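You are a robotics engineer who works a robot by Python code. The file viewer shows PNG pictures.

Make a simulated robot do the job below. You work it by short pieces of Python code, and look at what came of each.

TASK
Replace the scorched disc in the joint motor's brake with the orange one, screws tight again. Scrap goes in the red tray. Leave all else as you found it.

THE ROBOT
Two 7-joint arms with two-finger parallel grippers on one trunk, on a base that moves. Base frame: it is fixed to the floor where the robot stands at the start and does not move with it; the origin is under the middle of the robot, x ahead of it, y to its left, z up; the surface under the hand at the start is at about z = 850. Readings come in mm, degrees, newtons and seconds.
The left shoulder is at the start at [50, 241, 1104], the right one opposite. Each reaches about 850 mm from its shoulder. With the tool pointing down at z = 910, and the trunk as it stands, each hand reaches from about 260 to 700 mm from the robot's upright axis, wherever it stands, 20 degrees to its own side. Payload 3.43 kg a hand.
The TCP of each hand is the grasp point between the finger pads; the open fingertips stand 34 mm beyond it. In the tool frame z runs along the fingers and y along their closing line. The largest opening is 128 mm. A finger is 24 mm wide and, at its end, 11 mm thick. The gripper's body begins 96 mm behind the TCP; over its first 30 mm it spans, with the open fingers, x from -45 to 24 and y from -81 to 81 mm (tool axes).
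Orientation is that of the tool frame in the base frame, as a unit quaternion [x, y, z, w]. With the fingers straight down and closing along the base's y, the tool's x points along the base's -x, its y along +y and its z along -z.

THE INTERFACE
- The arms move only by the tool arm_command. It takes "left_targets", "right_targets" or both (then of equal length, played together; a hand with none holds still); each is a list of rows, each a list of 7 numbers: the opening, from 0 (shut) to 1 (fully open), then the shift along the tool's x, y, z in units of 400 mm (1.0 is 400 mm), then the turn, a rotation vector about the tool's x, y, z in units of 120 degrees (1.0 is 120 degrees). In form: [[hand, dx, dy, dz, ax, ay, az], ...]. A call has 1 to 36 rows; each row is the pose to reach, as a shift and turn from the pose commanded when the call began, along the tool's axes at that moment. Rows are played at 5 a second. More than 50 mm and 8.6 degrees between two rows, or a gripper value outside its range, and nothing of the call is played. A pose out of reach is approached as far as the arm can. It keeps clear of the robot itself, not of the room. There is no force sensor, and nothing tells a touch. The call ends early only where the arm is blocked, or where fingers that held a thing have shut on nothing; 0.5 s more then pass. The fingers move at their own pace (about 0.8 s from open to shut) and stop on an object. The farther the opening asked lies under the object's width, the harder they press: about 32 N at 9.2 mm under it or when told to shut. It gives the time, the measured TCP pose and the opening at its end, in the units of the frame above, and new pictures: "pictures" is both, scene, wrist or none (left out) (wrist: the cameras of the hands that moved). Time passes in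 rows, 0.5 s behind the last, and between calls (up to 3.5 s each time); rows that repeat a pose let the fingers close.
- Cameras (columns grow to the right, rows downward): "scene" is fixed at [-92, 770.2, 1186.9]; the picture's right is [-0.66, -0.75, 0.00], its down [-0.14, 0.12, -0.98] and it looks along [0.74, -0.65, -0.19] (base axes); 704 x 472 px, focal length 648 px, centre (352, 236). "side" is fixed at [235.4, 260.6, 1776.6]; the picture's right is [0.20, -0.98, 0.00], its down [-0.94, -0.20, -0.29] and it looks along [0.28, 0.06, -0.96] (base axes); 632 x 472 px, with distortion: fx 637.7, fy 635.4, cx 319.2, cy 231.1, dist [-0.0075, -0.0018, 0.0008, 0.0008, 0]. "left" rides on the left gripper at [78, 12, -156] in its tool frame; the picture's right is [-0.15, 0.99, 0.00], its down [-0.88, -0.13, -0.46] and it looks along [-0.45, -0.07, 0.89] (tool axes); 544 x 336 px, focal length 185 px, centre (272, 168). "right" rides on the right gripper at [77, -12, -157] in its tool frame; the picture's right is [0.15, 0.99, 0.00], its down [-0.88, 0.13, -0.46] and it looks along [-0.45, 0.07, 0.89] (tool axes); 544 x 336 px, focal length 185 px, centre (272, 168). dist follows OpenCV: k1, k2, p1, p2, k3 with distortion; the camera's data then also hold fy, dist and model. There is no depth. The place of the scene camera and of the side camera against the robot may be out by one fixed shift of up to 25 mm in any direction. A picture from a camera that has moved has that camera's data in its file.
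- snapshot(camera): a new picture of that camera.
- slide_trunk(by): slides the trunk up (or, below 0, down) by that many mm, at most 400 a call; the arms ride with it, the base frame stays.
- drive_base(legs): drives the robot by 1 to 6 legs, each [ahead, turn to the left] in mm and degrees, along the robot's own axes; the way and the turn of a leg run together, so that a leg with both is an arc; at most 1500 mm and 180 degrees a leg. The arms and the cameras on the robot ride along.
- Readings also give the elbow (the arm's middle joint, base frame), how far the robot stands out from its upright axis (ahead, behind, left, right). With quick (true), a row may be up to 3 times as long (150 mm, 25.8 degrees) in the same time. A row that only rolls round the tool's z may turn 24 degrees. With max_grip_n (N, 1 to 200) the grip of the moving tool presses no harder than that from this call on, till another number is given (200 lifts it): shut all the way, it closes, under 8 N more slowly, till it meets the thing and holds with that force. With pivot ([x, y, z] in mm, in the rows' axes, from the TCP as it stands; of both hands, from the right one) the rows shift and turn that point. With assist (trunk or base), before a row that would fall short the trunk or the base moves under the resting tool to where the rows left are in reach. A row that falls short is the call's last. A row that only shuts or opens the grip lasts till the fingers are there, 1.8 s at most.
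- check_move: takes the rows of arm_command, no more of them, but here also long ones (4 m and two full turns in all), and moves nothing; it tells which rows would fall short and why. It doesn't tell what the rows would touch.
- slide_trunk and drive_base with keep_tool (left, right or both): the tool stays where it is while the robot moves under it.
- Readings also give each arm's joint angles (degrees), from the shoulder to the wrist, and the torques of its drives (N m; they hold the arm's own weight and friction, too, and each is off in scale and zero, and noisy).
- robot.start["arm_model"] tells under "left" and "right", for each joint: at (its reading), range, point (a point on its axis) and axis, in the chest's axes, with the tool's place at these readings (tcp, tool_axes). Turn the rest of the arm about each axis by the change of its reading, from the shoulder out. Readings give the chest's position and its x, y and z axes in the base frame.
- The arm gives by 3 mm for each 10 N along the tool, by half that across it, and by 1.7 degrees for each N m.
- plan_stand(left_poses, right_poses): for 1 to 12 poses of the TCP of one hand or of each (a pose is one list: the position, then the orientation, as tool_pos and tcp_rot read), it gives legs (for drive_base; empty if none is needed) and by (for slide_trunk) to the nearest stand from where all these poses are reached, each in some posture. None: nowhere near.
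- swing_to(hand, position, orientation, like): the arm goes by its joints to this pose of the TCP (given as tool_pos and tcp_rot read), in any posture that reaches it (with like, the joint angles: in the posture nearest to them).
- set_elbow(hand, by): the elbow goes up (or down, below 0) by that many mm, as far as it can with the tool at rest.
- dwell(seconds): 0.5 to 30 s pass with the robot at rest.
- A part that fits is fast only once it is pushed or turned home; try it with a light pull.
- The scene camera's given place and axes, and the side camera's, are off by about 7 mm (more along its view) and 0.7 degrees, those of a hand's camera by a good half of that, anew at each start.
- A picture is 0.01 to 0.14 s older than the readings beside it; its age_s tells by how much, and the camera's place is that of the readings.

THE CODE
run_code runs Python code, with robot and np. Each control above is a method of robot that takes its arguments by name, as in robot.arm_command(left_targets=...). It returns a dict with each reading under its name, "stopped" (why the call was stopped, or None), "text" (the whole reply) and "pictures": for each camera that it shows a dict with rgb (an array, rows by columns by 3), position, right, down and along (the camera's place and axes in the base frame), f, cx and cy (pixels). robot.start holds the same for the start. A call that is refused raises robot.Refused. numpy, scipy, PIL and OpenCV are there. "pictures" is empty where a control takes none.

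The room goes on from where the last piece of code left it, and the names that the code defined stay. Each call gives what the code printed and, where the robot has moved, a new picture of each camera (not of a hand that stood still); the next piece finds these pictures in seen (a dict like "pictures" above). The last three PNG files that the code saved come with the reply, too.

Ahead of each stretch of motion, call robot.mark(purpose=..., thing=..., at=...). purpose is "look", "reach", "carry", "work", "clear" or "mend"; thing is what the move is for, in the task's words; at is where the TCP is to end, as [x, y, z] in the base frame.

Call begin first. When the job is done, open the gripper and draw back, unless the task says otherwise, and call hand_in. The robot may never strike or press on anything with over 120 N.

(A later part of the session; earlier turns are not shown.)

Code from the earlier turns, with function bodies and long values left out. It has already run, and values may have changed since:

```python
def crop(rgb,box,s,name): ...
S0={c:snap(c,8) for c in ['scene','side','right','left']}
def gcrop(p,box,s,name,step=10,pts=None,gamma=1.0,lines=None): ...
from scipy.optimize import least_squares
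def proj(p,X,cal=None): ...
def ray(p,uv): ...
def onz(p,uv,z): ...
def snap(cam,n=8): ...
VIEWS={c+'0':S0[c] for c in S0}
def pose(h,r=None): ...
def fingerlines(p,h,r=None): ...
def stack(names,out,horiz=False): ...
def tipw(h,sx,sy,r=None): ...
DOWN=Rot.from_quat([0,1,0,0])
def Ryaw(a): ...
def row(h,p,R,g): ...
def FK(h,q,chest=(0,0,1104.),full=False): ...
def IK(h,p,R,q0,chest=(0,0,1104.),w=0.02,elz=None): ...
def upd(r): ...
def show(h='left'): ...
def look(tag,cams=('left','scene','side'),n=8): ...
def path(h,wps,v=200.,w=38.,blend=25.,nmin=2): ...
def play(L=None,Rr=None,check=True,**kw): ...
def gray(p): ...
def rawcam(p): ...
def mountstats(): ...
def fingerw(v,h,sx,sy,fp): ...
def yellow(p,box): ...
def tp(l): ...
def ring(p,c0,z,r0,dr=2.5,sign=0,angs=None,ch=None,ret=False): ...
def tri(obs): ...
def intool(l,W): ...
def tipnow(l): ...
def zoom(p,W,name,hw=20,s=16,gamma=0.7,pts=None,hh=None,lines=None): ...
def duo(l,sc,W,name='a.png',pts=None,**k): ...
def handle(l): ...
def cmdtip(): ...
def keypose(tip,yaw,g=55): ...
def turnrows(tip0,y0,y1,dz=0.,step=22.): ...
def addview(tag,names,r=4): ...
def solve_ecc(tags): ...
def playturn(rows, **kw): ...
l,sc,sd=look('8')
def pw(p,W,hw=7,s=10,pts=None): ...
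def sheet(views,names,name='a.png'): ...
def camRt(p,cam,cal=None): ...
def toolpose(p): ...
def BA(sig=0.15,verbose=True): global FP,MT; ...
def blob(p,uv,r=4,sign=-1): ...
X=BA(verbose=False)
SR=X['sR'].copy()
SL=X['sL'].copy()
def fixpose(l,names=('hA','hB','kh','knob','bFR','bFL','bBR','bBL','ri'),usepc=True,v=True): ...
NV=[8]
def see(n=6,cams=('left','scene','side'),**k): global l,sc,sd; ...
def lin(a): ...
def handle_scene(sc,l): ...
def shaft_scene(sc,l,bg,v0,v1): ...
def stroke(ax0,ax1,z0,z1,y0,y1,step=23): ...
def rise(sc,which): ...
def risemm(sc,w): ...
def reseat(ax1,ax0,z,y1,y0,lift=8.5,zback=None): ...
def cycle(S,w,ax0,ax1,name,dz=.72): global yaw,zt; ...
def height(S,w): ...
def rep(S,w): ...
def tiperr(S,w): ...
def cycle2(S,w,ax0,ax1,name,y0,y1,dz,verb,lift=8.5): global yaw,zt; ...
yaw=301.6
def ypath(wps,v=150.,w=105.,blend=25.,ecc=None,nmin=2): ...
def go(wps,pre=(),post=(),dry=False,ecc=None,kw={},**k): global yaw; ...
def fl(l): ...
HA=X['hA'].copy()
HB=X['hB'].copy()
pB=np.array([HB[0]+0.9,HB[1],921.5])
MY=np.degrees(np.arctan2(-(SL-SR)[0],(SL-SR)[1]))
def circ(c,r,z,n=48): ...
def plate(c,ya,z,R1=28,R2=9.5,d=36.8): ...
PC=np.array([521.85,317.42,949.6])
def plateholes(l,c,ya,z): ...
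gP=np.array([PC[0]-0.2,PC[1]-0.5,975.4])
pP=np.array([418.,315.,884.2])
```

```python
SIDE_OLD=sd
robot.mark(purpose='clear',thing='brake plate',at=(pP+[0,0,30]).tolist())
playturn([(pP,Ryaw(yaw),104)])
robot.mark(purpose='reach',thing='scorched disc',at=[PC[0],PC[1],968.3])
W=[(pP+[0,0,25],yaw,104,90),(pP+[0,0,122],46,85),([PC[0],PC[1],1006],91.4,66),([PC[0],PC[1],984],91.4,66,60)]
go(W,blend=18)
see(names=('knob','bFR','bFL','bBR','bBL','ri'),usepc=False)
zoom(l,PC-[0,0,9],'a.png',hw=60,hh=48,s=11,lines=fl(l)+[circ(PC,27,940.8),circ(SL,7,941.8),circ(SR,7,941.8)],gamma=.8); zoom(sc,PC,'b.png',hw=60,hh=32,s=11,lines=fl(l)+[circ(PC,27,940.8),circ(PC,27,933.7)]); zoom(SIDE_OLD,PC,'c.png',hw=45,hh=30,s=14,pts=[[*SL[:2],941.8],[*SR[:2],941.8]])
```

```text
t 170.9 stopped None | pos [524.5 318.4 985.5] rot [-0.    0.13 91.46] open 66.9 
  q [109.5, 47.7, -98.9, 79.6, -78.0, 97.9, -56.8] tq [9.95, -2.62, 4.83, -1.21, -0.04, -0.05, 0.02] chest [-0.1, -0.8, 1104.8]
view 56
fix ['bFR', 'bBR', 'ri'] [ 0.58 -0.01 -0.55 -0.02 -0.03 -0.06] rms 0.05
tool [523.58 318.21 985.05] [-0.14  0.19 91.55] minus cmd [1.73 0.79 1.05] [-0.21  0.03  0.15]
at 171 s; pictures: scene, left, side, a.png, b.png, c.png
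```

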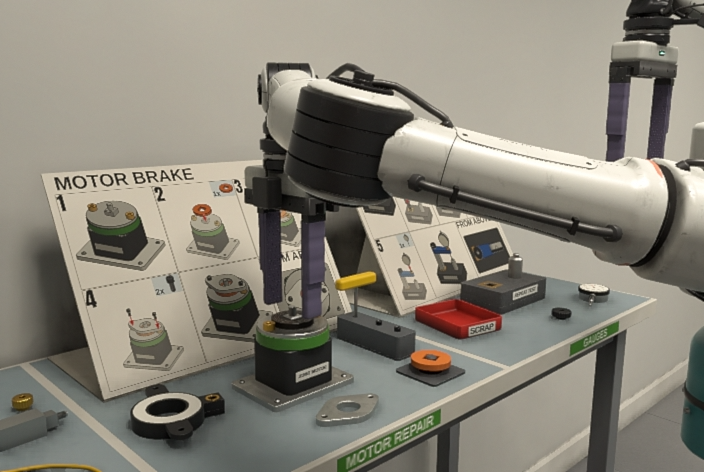

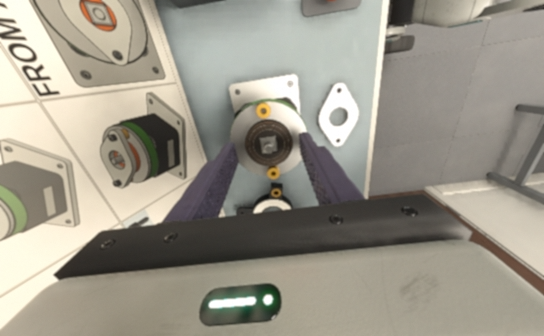

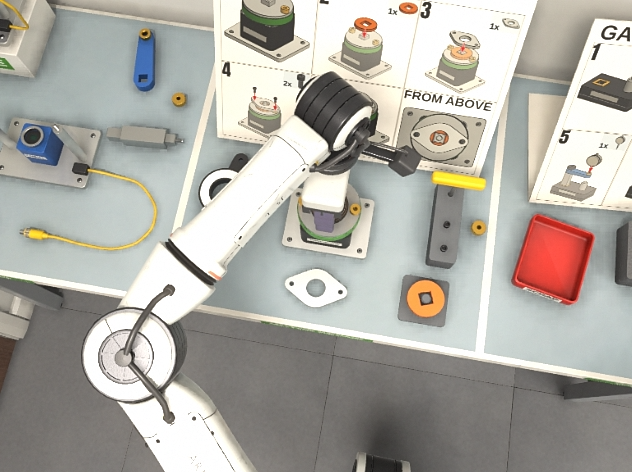

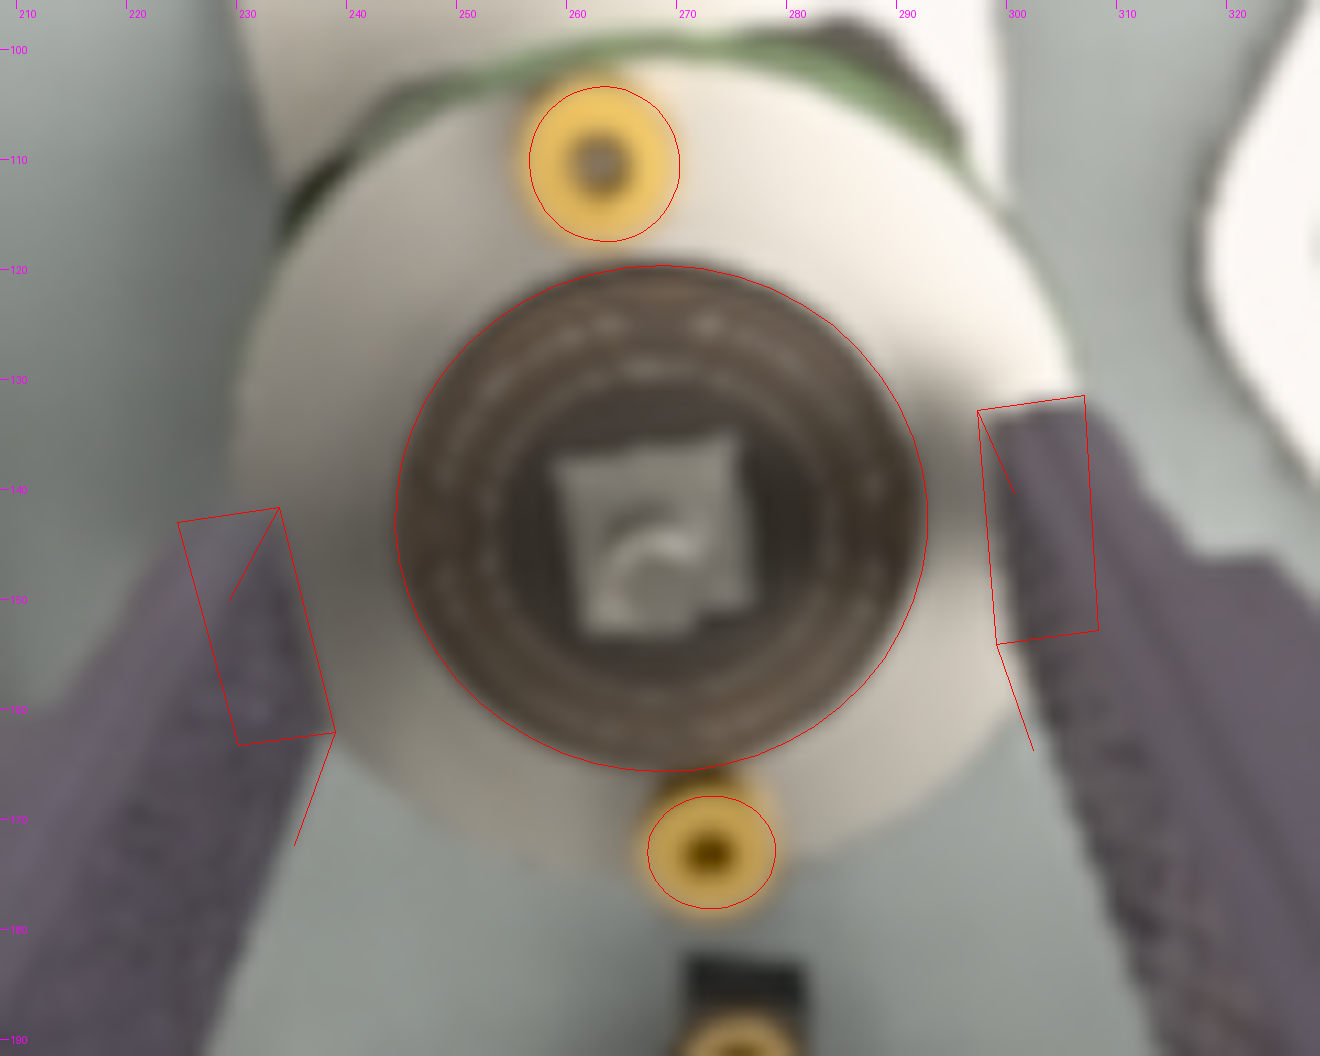

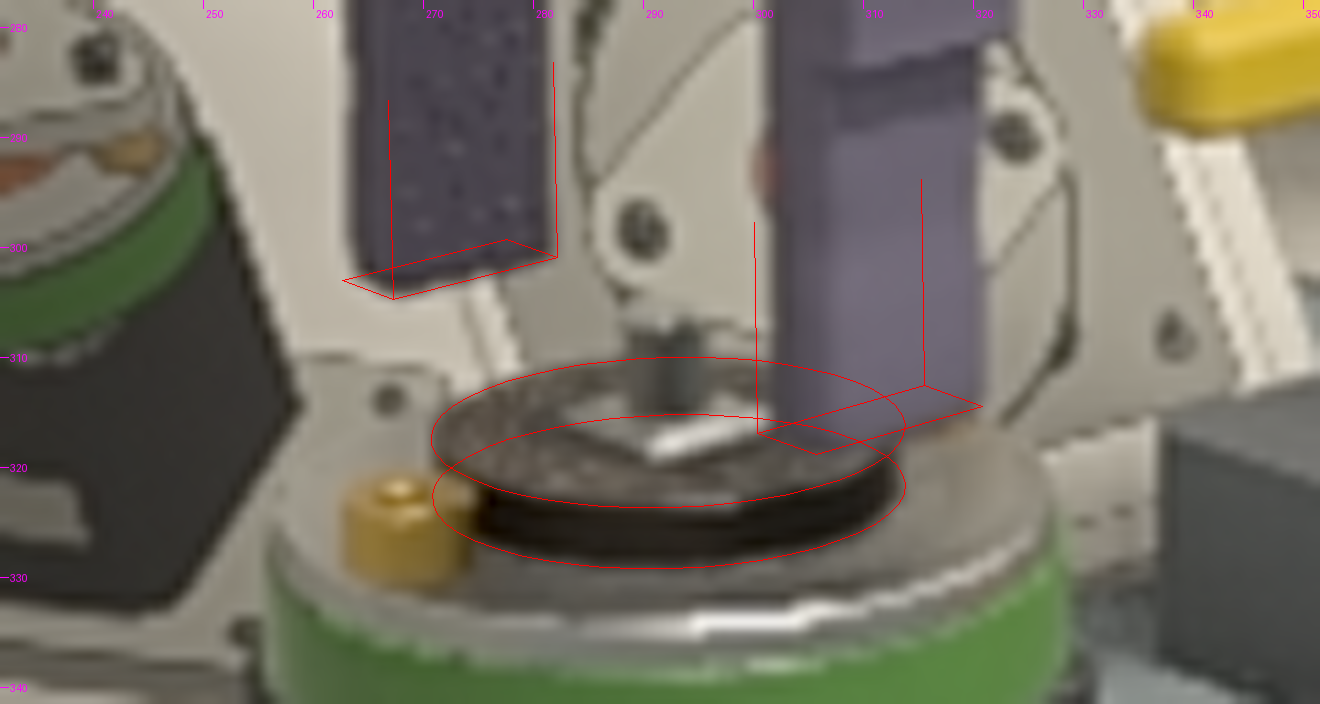

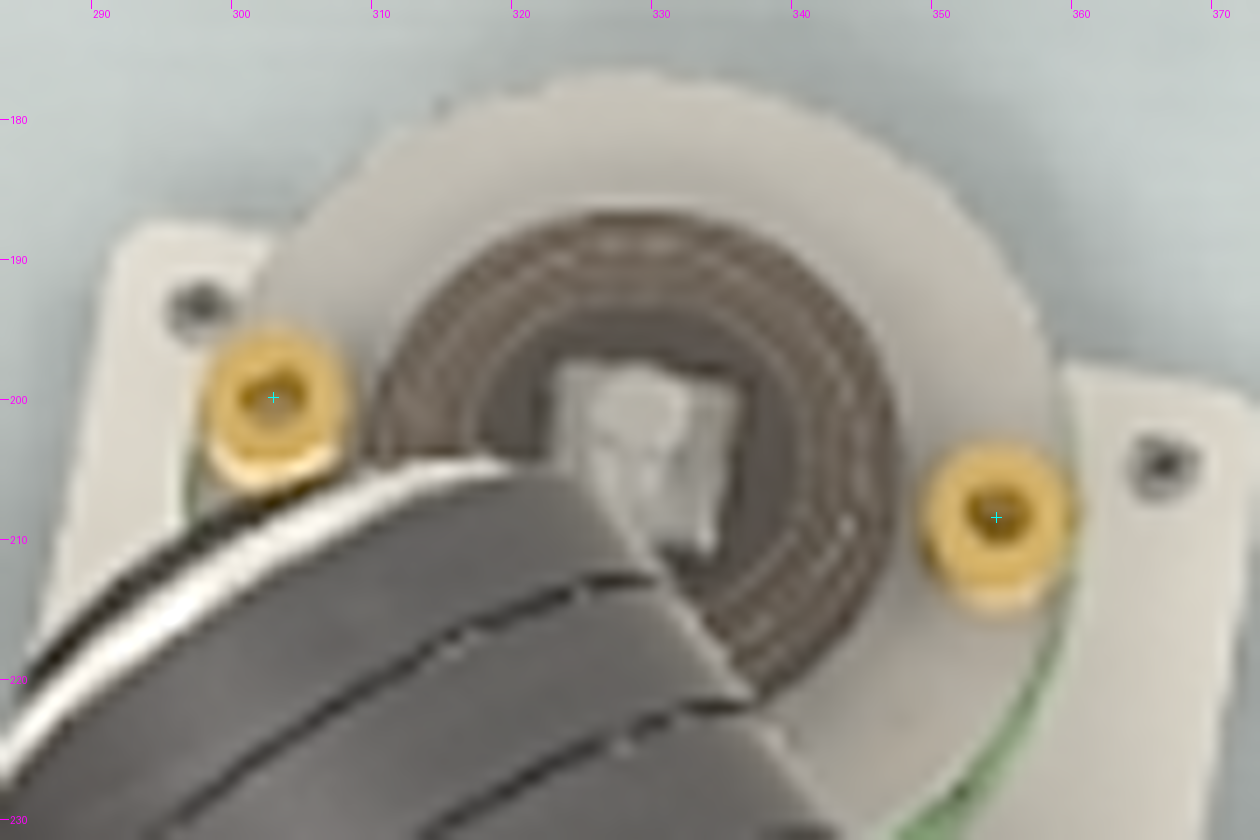

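```python
for n,S in(('pL',SL),('pR',SR)):
    X[n]=np.array([*S[:2],941.8]); a=onz(SIDE_OLD,blob(SIDE_OLD,proj(SIDE_OLD,X[n]),4),941.8); b=onz(l,blob(l,proj(l,X[n]),5),941.8); print(n,X[n],a,b)
print(ring(l,PC,940.5,27,sign=1),ring(SIDE_OLD,PC,940.5,27,sign=1,angs=np.arange(-130,70,5)))
gD=np.array([PC[0]-1.1,PC[1]-0.6,967.9])
go([(gD,91.4,62)],v=35,post=[57,50,38]); see(names=('bFR','bBR','ri','pL','pR'),usepc=False); GD=(toolpose(l),gD.copy(),NV[0])
zoom(l,PC-[0,0,9],'a.png',hw=60,hh=48,s=8,lines=[circ(PC,27,940.8)],gamma=.8); zoom(sc,PC,'b.png',hw=60,hh=32,s=11)
s0=S0['side']
for uv in[(535,214),(594,233),(578,296),(513,278)]: print(onz(s0,uv,872))
print(tri([(S0['scene'],(415.5,308)),(s0,(535,214.5))]))
```

```text
pL [520.9  354.24 941.8 ] [521.15 354.11 941.8 ] [521.08 354.42 941.8 ]
pR [522.68 280.64 941.8 ] [522.87 280.53 941.8 ] [522.88 280.76 941.8 ]
(array([522.22, 317.24, 940.5 ]), np.float64(27.0297812832843), np.float64(0.5725572605246538)) (array([521.4 , 317.39, 940.5 ]), np.float64(27.569639298888095), np.float64(0.3219807294225504))
t 173.5 stopped None | pos [521.7 316.7 968.3] rot [-0.   -0.13 91.46] open 52.7 
  q [108.0, 48.7, -99.2, 81.7, -79.1, 95.9, -55.9] tq [9.65, -3.49, 4.78, -0.1, 0.38, 0.17, 0.11] chest [0.1, -0.7, 1104.8]
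view 57
fix ['bFR', 'bBR', 'ri'] [ 1.75  1.53  0.28  0.02 -0.04 -0.09] rms 0.10
tool [521.71 318.14 968.06] [-0.18 -0.18 91.6 ] minus cmd [0.96 1.32 0.16] [ 0.01 -0.23  0.2 ]
[592.14  12.12 872.  ]
[579.64 -77.83 872.  ]
[478.41 -62.24 872.  ]
[486.44  33.68 872.  ]
  resid [[-0.41, -0.07], [0.24, 0.39]]
[591.14  11.37 871.1 ]
at 174 s; pictures: scene, left, side, a.png, b.png
```

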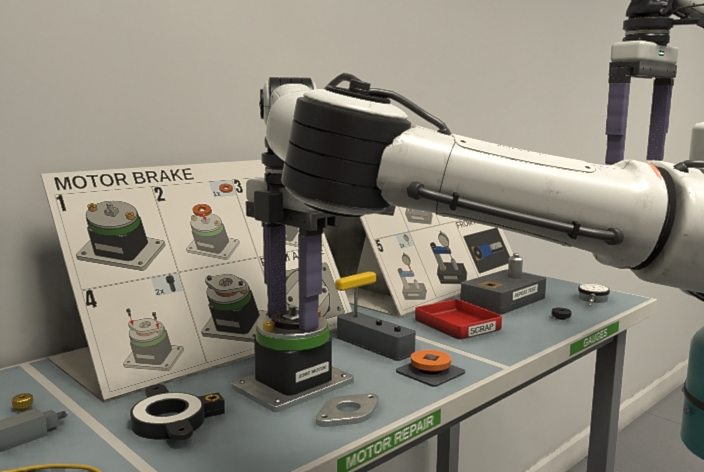

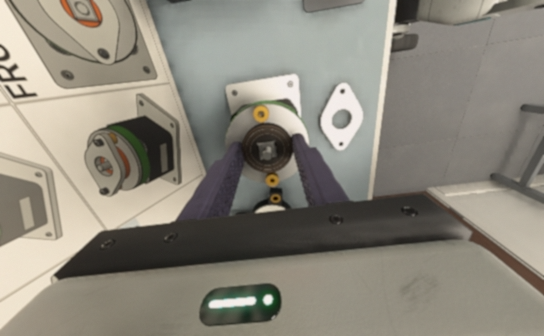

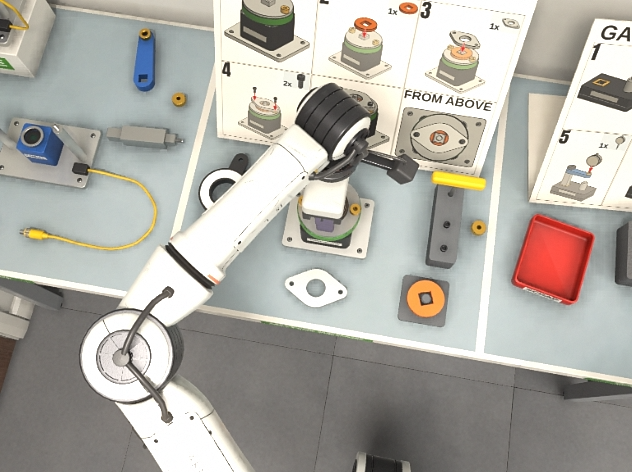

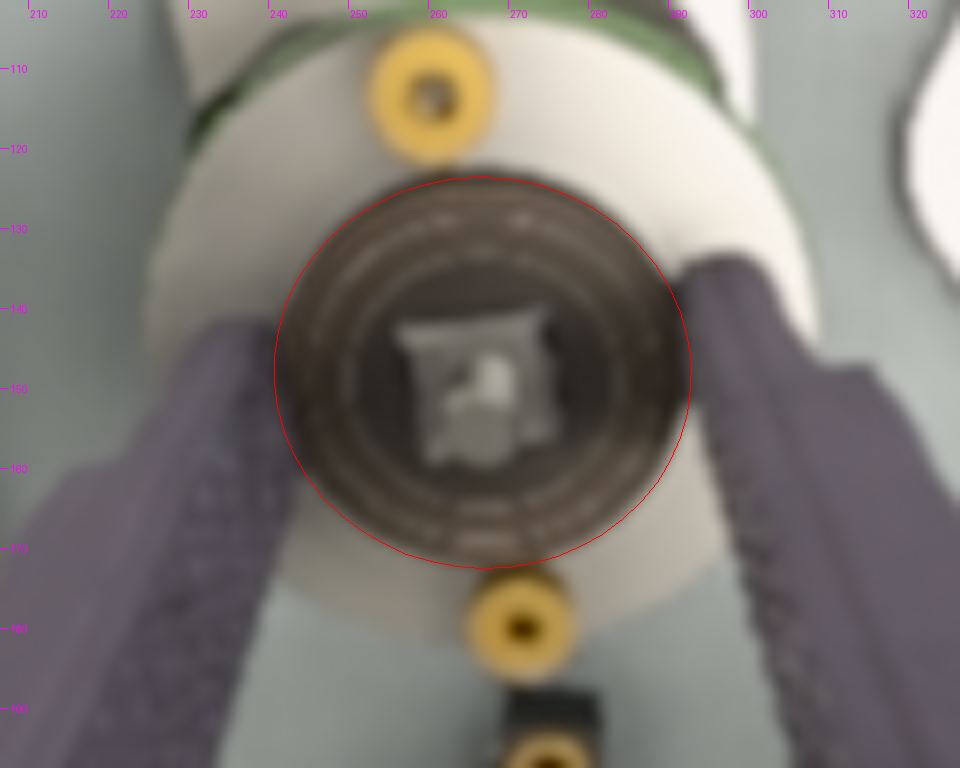

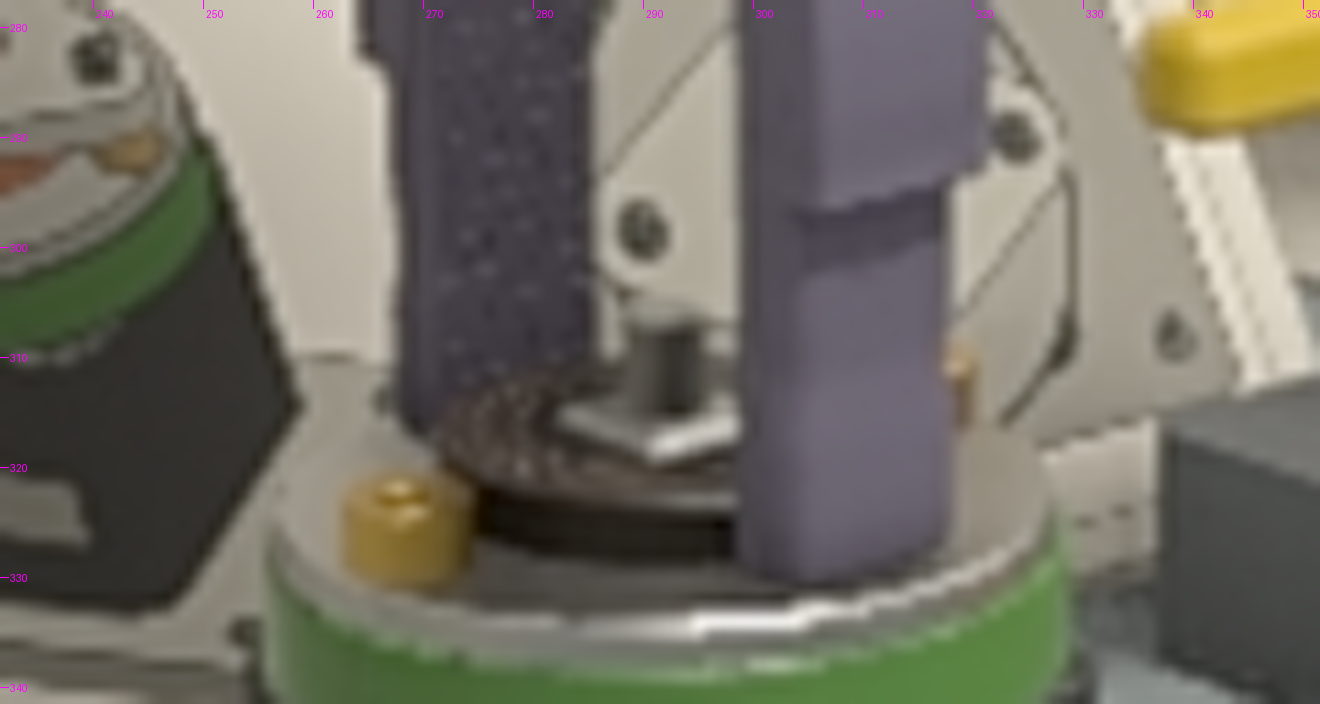

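```python
TR=np.array([534.,-23.5,889.])
robot.mark(purpose='carry',thing='scorched disc to the red tray',at=TR.tolist())
go([(gD+[0.5,0,30],91.4,38)],v=35); see(names=('bFR','bBR','ri'),usepc=False)
zoom(l,PC+[0,0,15],'a.png',hw=60,hh=48,s=8,gamma=.8); zoom(sc,PC,'b.png',hw=60,hh=40,s=11)
```

```text
t 175.3 stopped None | pos [521.4 317.9 998.3] rot [-0.   -0.   91.46] open 52.7 
  q [110.4, 47.6, -97.8, 79.5, -77.9, 99.5, -56.6] tq [9.84, -3.95, 4.84, -1.7, -0.02, 0.03, 0.04] chest [-0.1, -0.8, 1104.8]
view 58
fix ['bFR', 'bBR', 'ri'] [ 0.2   1.02 -0.02  0.03 -0.01 -0.  ] rms 0.07
tool [521.63 317.38 998.14] [-0.1  -0.1  91.55] minus cmd [0.38 0.56 0.24] [ 0.   -0.12  0.15]
at 175 s; pictures: scene, left, side, a.png, b.png
```

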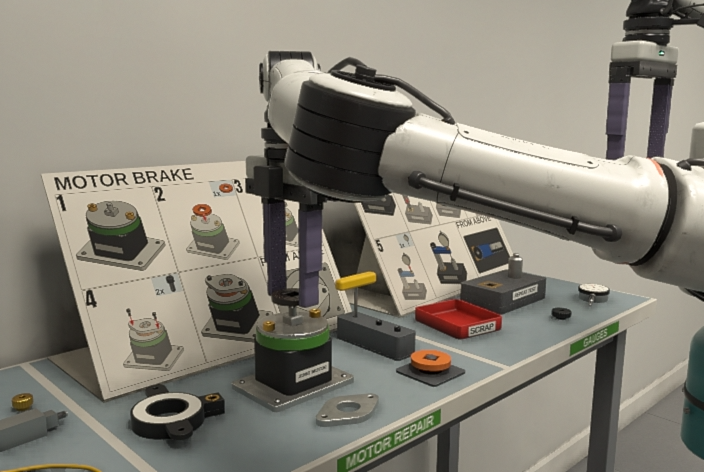

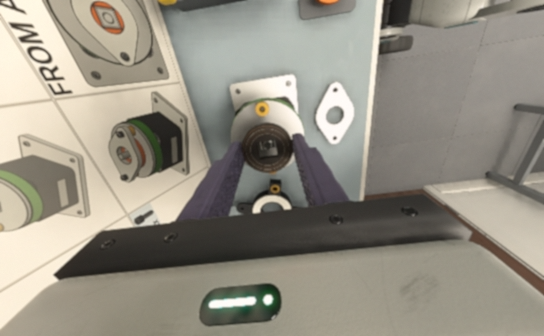

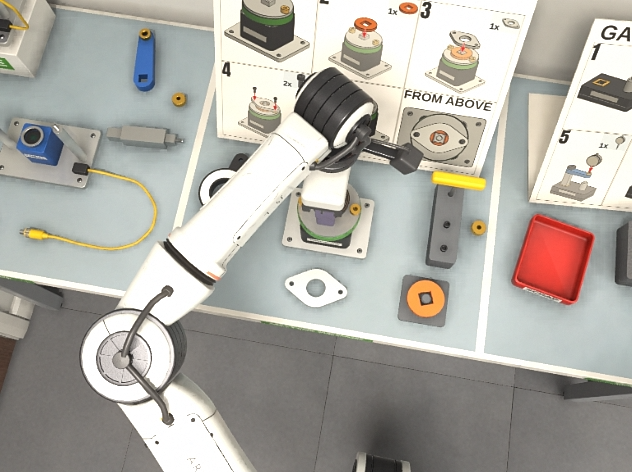

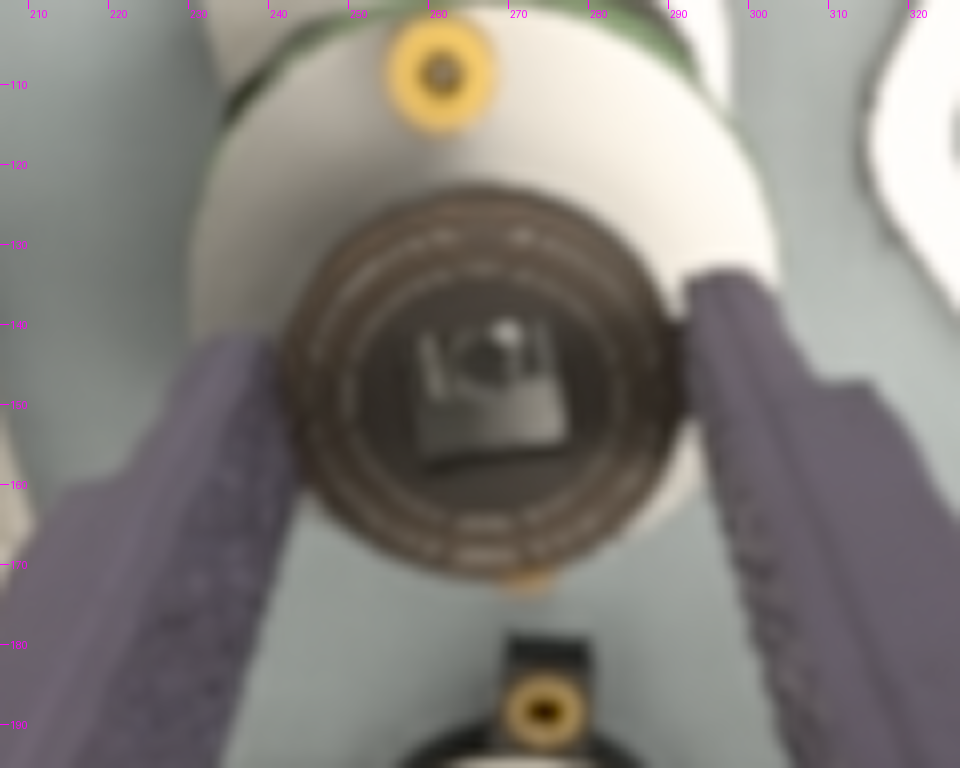

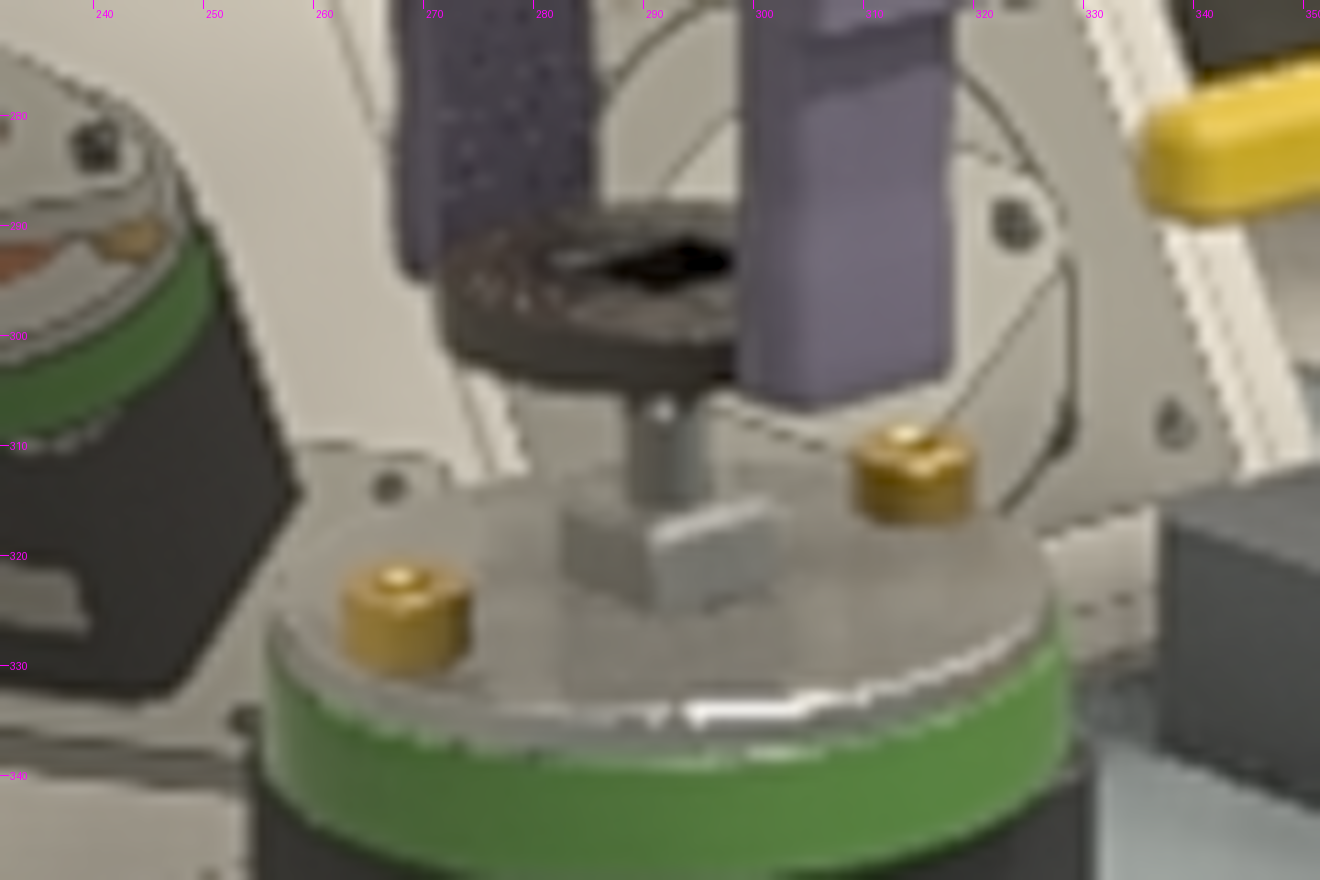

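```python
go([([524,200,1003],88,38),([TR[0],TR[1]+10,960],80,38),(TR+[0,0,30],80,38),(TR,80,38,50)],blend=30,v=200); see(names=('knob',),usepc=False)
zoom(l,TR-[0,0,30],'a.png',hw=70,hh=70,s=6,gamma=.8); zoom(sc,TR-[0,0,25],'b.png',hw=60,hh=40,s=9); zoom(sd,PC,'c.png',hw=45,hh=30,s=14)
```

```text
t 178.6 stopped None | pos [534.5 -22.3 889.2] rot [-0.12  0.12 79.86] open 52.7 
  q [97.6, -0.1, -99.3, 58.7, -78.5, 86.0, -42.4] tq [11.37, 1.41, 4.18, -1.85, -0.02, -0.03, 0.03] chest [0.0, -0.7, 1104.7]
view 59
no landmarks
tool [532.68 -22.77 888.59] [ 0.03  0.09 80.  ] minus cmd [-1.32  0.73 -0.41] [-0.03  0.08 -0.  ]
at 179 s; pictures: scene, left, side, a.png, b.png, c.png
```

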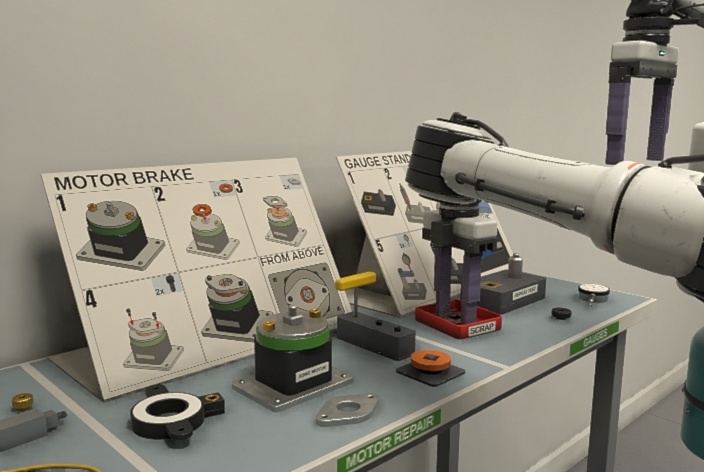

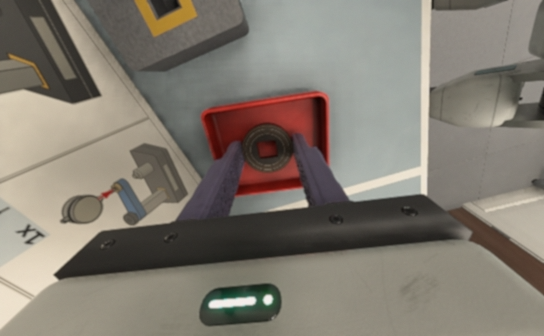

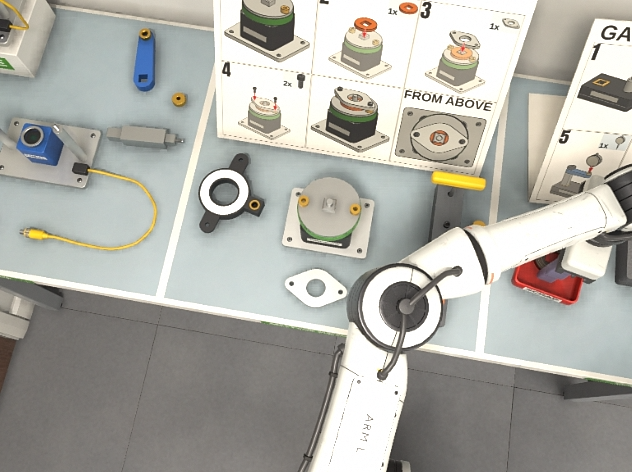

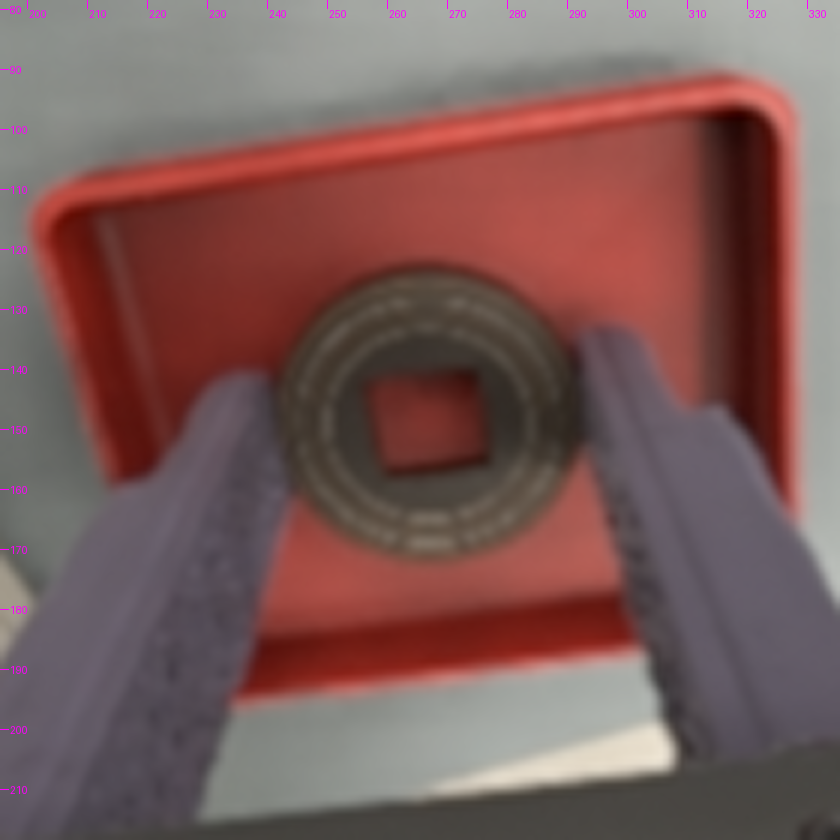

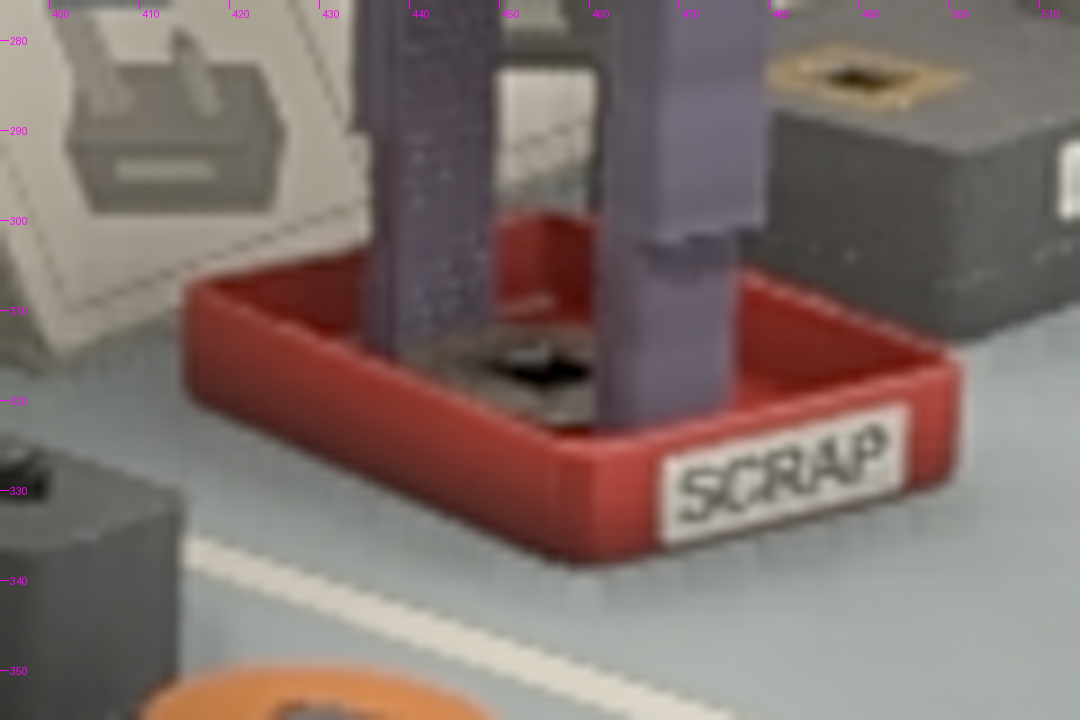

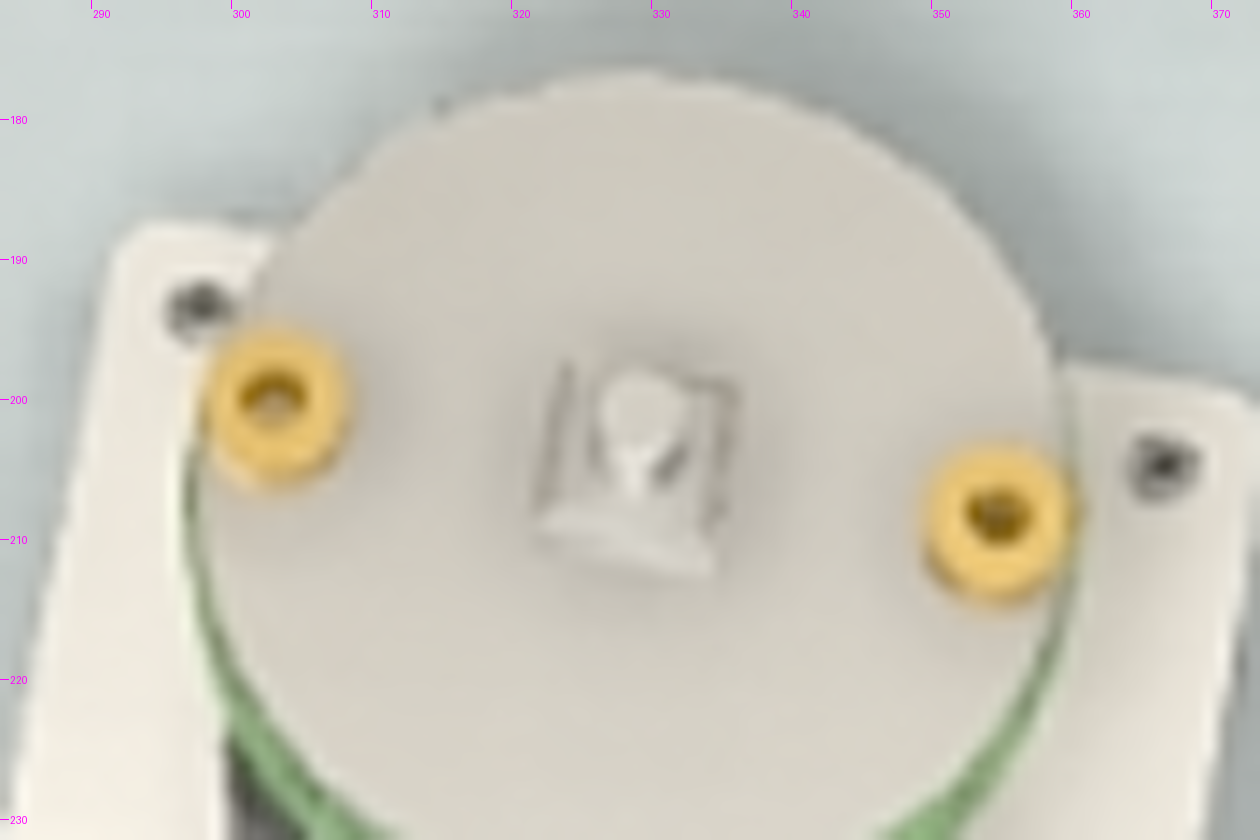

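```python
from scipy.ndimage import map_coordinates
def square(p,c0,z,ya,h=9.,sign=0,ch=None,dr=2.5,sides=(0,1,2,3),span=6):
    g=gray(p) if ch is None else p['f32']@np.array(ch,float); x=np.array([c0[0],c0[1],ya,h],float)
    for it in range(3):
        pts=[];ks=[]
        for k in sides:
            a=np.radians(x[2]+90*k); n=np.array([np.cos(a),np.sin(a)]); t=np.array([-n[1],n[0]])
            for s in np.linspace(-span,span,13):
                rs=np.arange(x[3]-dr,x[3]+dr,.05); W=x[:2]+s*t+rs[:,None]*n; uv=proj(p,np.c_[W,0*rs+z])
                x0,y0=np.maximum(np.floor(uv.min(0)).astype(int)-6,0); x1,y1=np.ceil(uv.max(0)).astype(int)+7
                d=np.gradient(map_coordinates(g[y0:y1,x0:x1],[uv[:,1]-y0,uv[:,0]-x0],order=3,mode='nearest')); d=np.abs(d) if sign==0 else d*sign
                w=np.clip(d-.6*d.max(),0,None); pts.append(x[:2]+s*t+n*(w*rs).sum()/max(w.sum(),1e-9)); ks.append(k)
        pts=np.array(pts);ks=np.array(ks)
        def f(x): a=np.radians(x[2]+90*ks); return ((pts-x[:2])*np.c_[np.cos(a),np.sin(a)]).sum(1)-x[3]
        s=least_squares(f,x,loss='soft_l1',f_scale=.15); x=s.x
    return x,round(np.std(s.fun),2)
DC=X['dc'].copy()
for v in['side0','left44','left46','left50','left52','left41']:
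    print(v,square(VIEWS[v],DC,871,22,sign=1,ch=[1,0,-1]),ring(VIEWS[v],DC,870,27.5,dr=4,sign=-1,ch=[1,0,-1]) if v not in('left44','left46') else '')
print('hub',square(VIEWS['left56'],PC,942,1.4,sign=-1,sides=(0,2,3)),square(VIEWS['left53'],PC,942,1.4,sign=-1,sides=(1,2,3)),square(S0['side'],PC,942,1.4,sign=-1,span=5))
t,R=toolpose(l); print('old disc in hand',square(l,t,t[2]-27,80,sign=-1,ch=[1,-1,0]),t)
zoom(S0['scene'],DC,'a.png',hw=40,hh=30,s=14,lines=[circ(DC,27,871),circ(DC,27,863.5)])
```

```text
side0 (array([431.55, 155.43,  21.54,   8.94]), np.float64(0.17)) (array([431.78, 155.25, 870.  ]), np.float64(27.434460554045952), np.float64(0.21461514539151658))
left44 (array([431.75, 155.29,  21.94,   8.87]), np.float64(0.1)) 
left46 (array([432.04, 155.18,  22.33,   8.88]), np.float64(0.13)) 
left50 (array([432.5 , 155.02,  21.32,   8.74]), np.float64(0.11)) (array([432.84, 155.06, 870.  ]), np.float64(27.3884283658012), np.float64(0.07744945846339985))
left52 (array([431.57, 154.51,  22.  ,   8.82]), np.float64(0.07)) (array([431.83, 154.53, 870.  ]), np.float64(27.25151539446914), np.float64(0.07831163322677502))
left41 (array([431.5 , 155.03,  21.54,   8.54]), np.float64(0.19)) (array([431.78, 155.17, 870.  ]), np.float64(27.704189993339977), np.float64(0.23572287906665118))
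hub (array([522.26, 317.05,   2.01,   8.81]), np.float64(0.18)) (array([522.1 , 317.34,   1.58,   8.31]), np.float64(0.31)) (array([522.21, 317.75,   3.06,   8.15]), np.float64(0.44))
old disc in hand (array([532.13, -24.53,  79.02,   8.91]), np.float64(0.54)) [532.68 -22.77 888.59]
at 179 s; pictures: a.png
```

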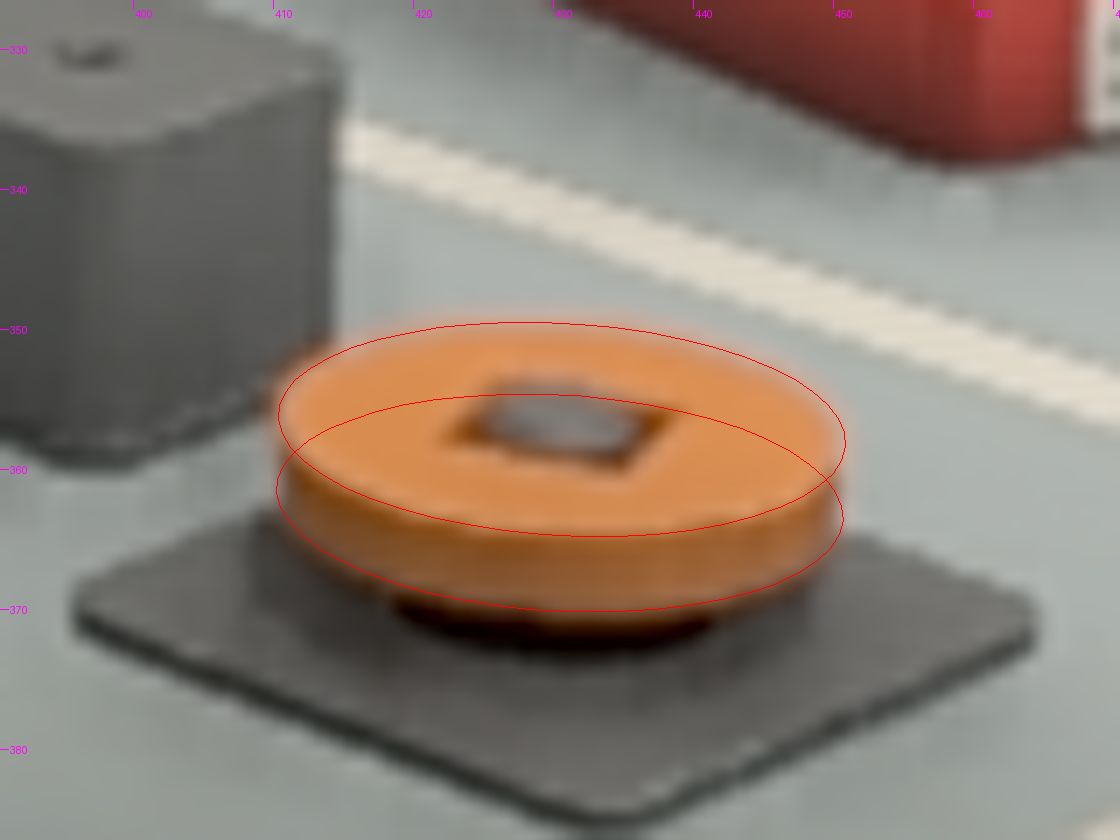

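```python
DC=np.array([431.6,155.2,871.])
robot.mark(purpose='clear',thing='scorched disc',at=(TR+[0,0,40]).tolist())
playturn([(TR,Ryaw(yaw),64)])
robot.mark(purpose='reach',thing='orange disc',at=[DC[0],DC[1],898])
go([(TR+[0,0,55],80,64,90),([DC[0],DC[1],942],111.6,66),([DC[0],DC[1],914],111.6,66,60)],blend=20,v=160,w=40)
see(names=('knob',),usepc=False)
print(square(l,DC,871,22,sign=1,ch=[1,0,-1]),ring(l,DC,870,27.5,dr=3,sign=-1,ch=[1,0,-1]))
zoom(l,DC,'a.png',hw=60,hh=48,s=8,lines=fl(l)); zoom(sc,DC,'b.png',hw=60,hh=50,s=9,lines=fl(l))
```

```text
t 182.5 stopped None | pos [431.6 156.8 913.3] rot [  0.27  -0.13 111.6 ] open 66.7 
  q [107.2, 38.9, -102.8, 107.1, -77.7, 84.6, -2.3] tq [8.89, -0.52, 4.78, -1.38, -0.03, -0.04, 0.02] chest [-0.1, -0.8, 1104.8]
view 60
no landmarks
tool [431.69 155.25 912.55] [  0.3   -0.01 111.76] minus cmd [ 0.09  0.05 -1.45] [0.15 0.2  0.16]
(array([431.32, 152.9 ,  22.13,   8.72]), np.float64(0.15)) (array([431.56, 152.82, 870.  ]), np.float64(27.300144267149594), np.float64(0.2990780563562687))
at 183 s; pictures: scene, left, side, a.png, b.png
```

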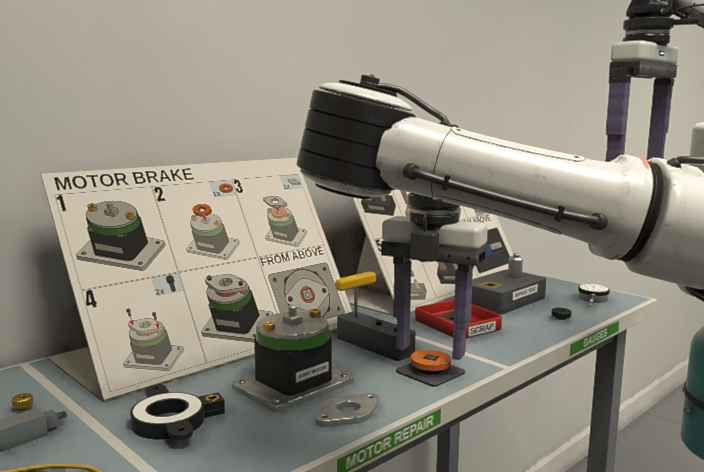

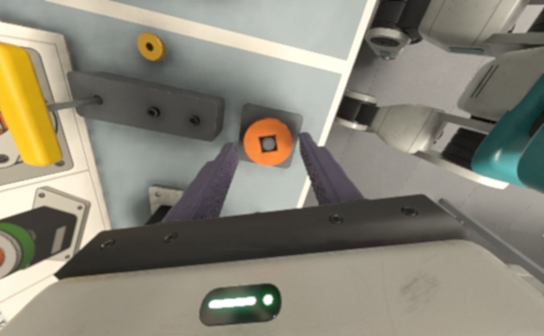

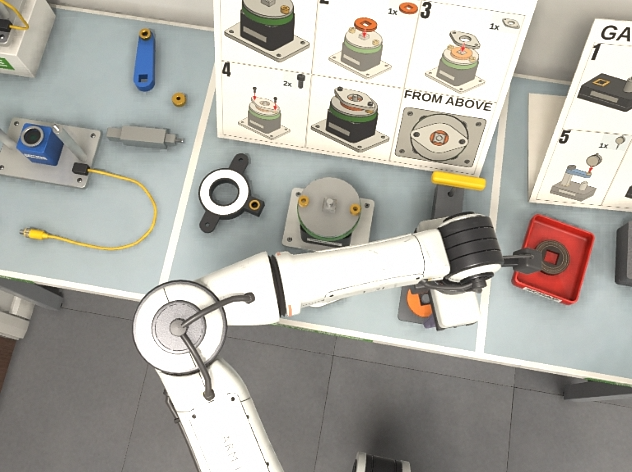

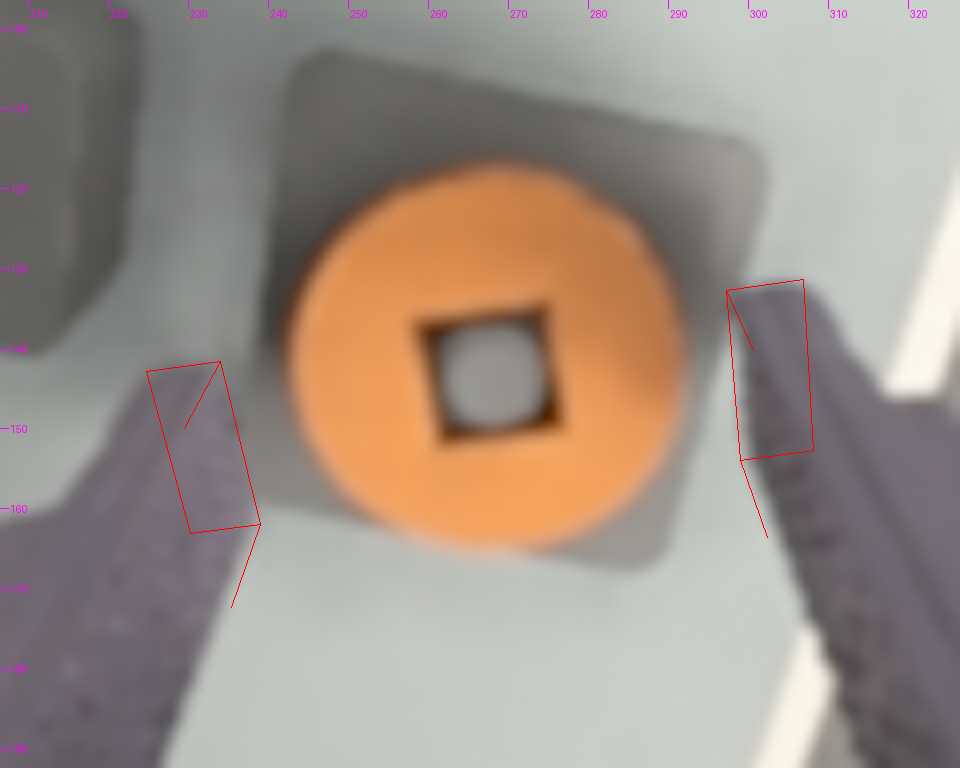

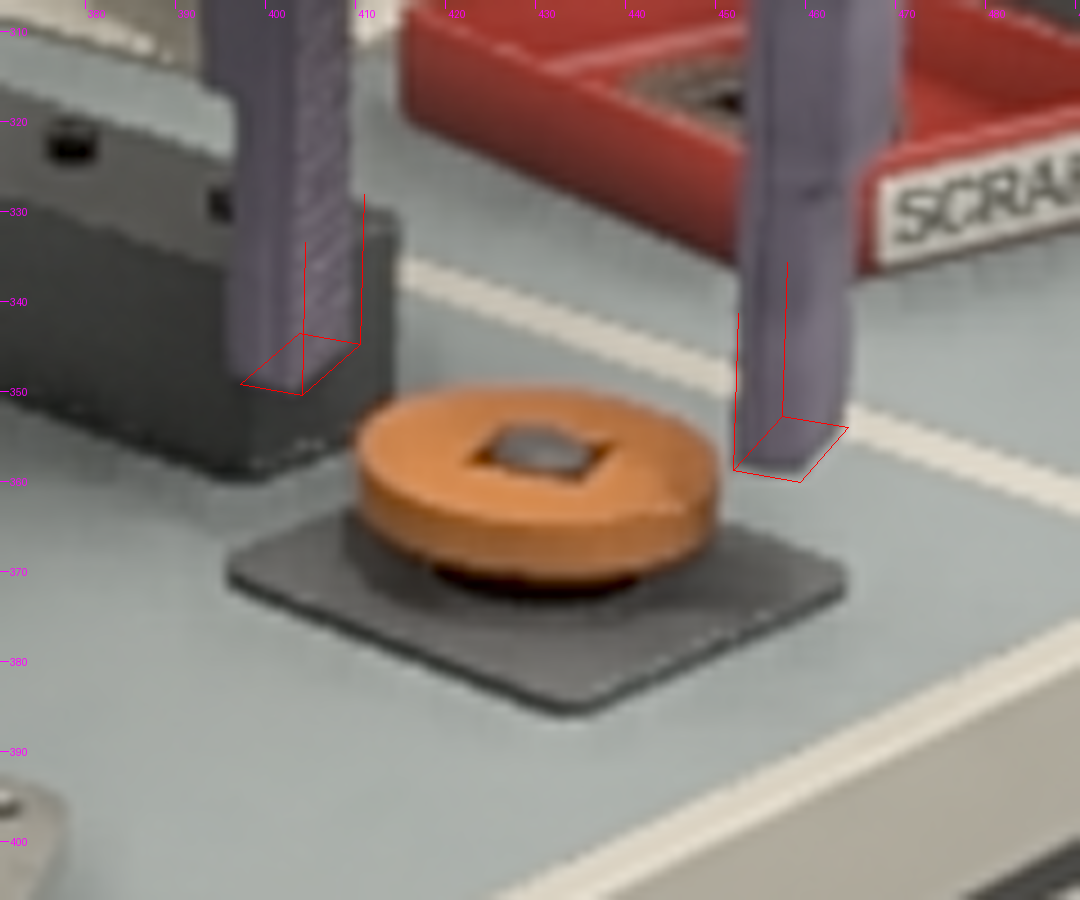

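```python
gO=np.array([DC[0],DC[1]-1.2,897.7])
go([(gO,111.6,62)],v=35,post=[57,50,38]); see(names=('knob',),usepc=False); GO=(toolpose(l),gO.copy(),NV[0])
def discinhand(l,zt=27.0):
    t,R=toolpose(l); c=t+R.apply([0,0,zt]); ya=np.degrees((R*DOWN.inv()).as_rotvec())[2]
    s=square(l,c,c[2],ya,sign=1,ch=[1,0,-1]); r_=ring(l,c,c[2]-.5,27.3,dr=3,sign=-1,ch=[1,0,-1])
    print('square',s,'ring',r_); return intool(l,np.array([*s[0][:2],c[2]])),s[0][2]-ya
print(discinhand(l))
zoom(l,DC,'a.png',hw=60,hh=48,s=8); zoom(sc,DC,'b.png',hw=45,hh=30,s=14,lines=fl(l))
```

```text
t 184.8 stopped None | pos [433.  153.8 898.8] rot [ -0.    -0.   111.51] open 52.6 
  q [105.5, 38.7, -103.5, 107.6, -79.6, 82.9, -1.5] tq [9.03, -1.36, 4.89, -1.26, 0.01, -0.03, 0.04] chest [-0.1, -0.8, 1104.8]
view 61
no landmarks
tool [430.6  151.56 898.01] [ -0.07   0.   111.67] minus cmd [-1.   -2.44  0.31] [-0.04 -0.05  0.07]
square (array([430.02, 152.3 , 112.13,   8.91]), np.float64(0.15)) ring (array([430.17, 151.79, 870.51]), np.float64(27.39016924063706), np.float64(0.4612851225257484))
(array([-0.92,  0.28, 27.  ]), np.float64(0.4574784664355178))
at 185 s; pictures: scene, left, side, a.png, b.png
```

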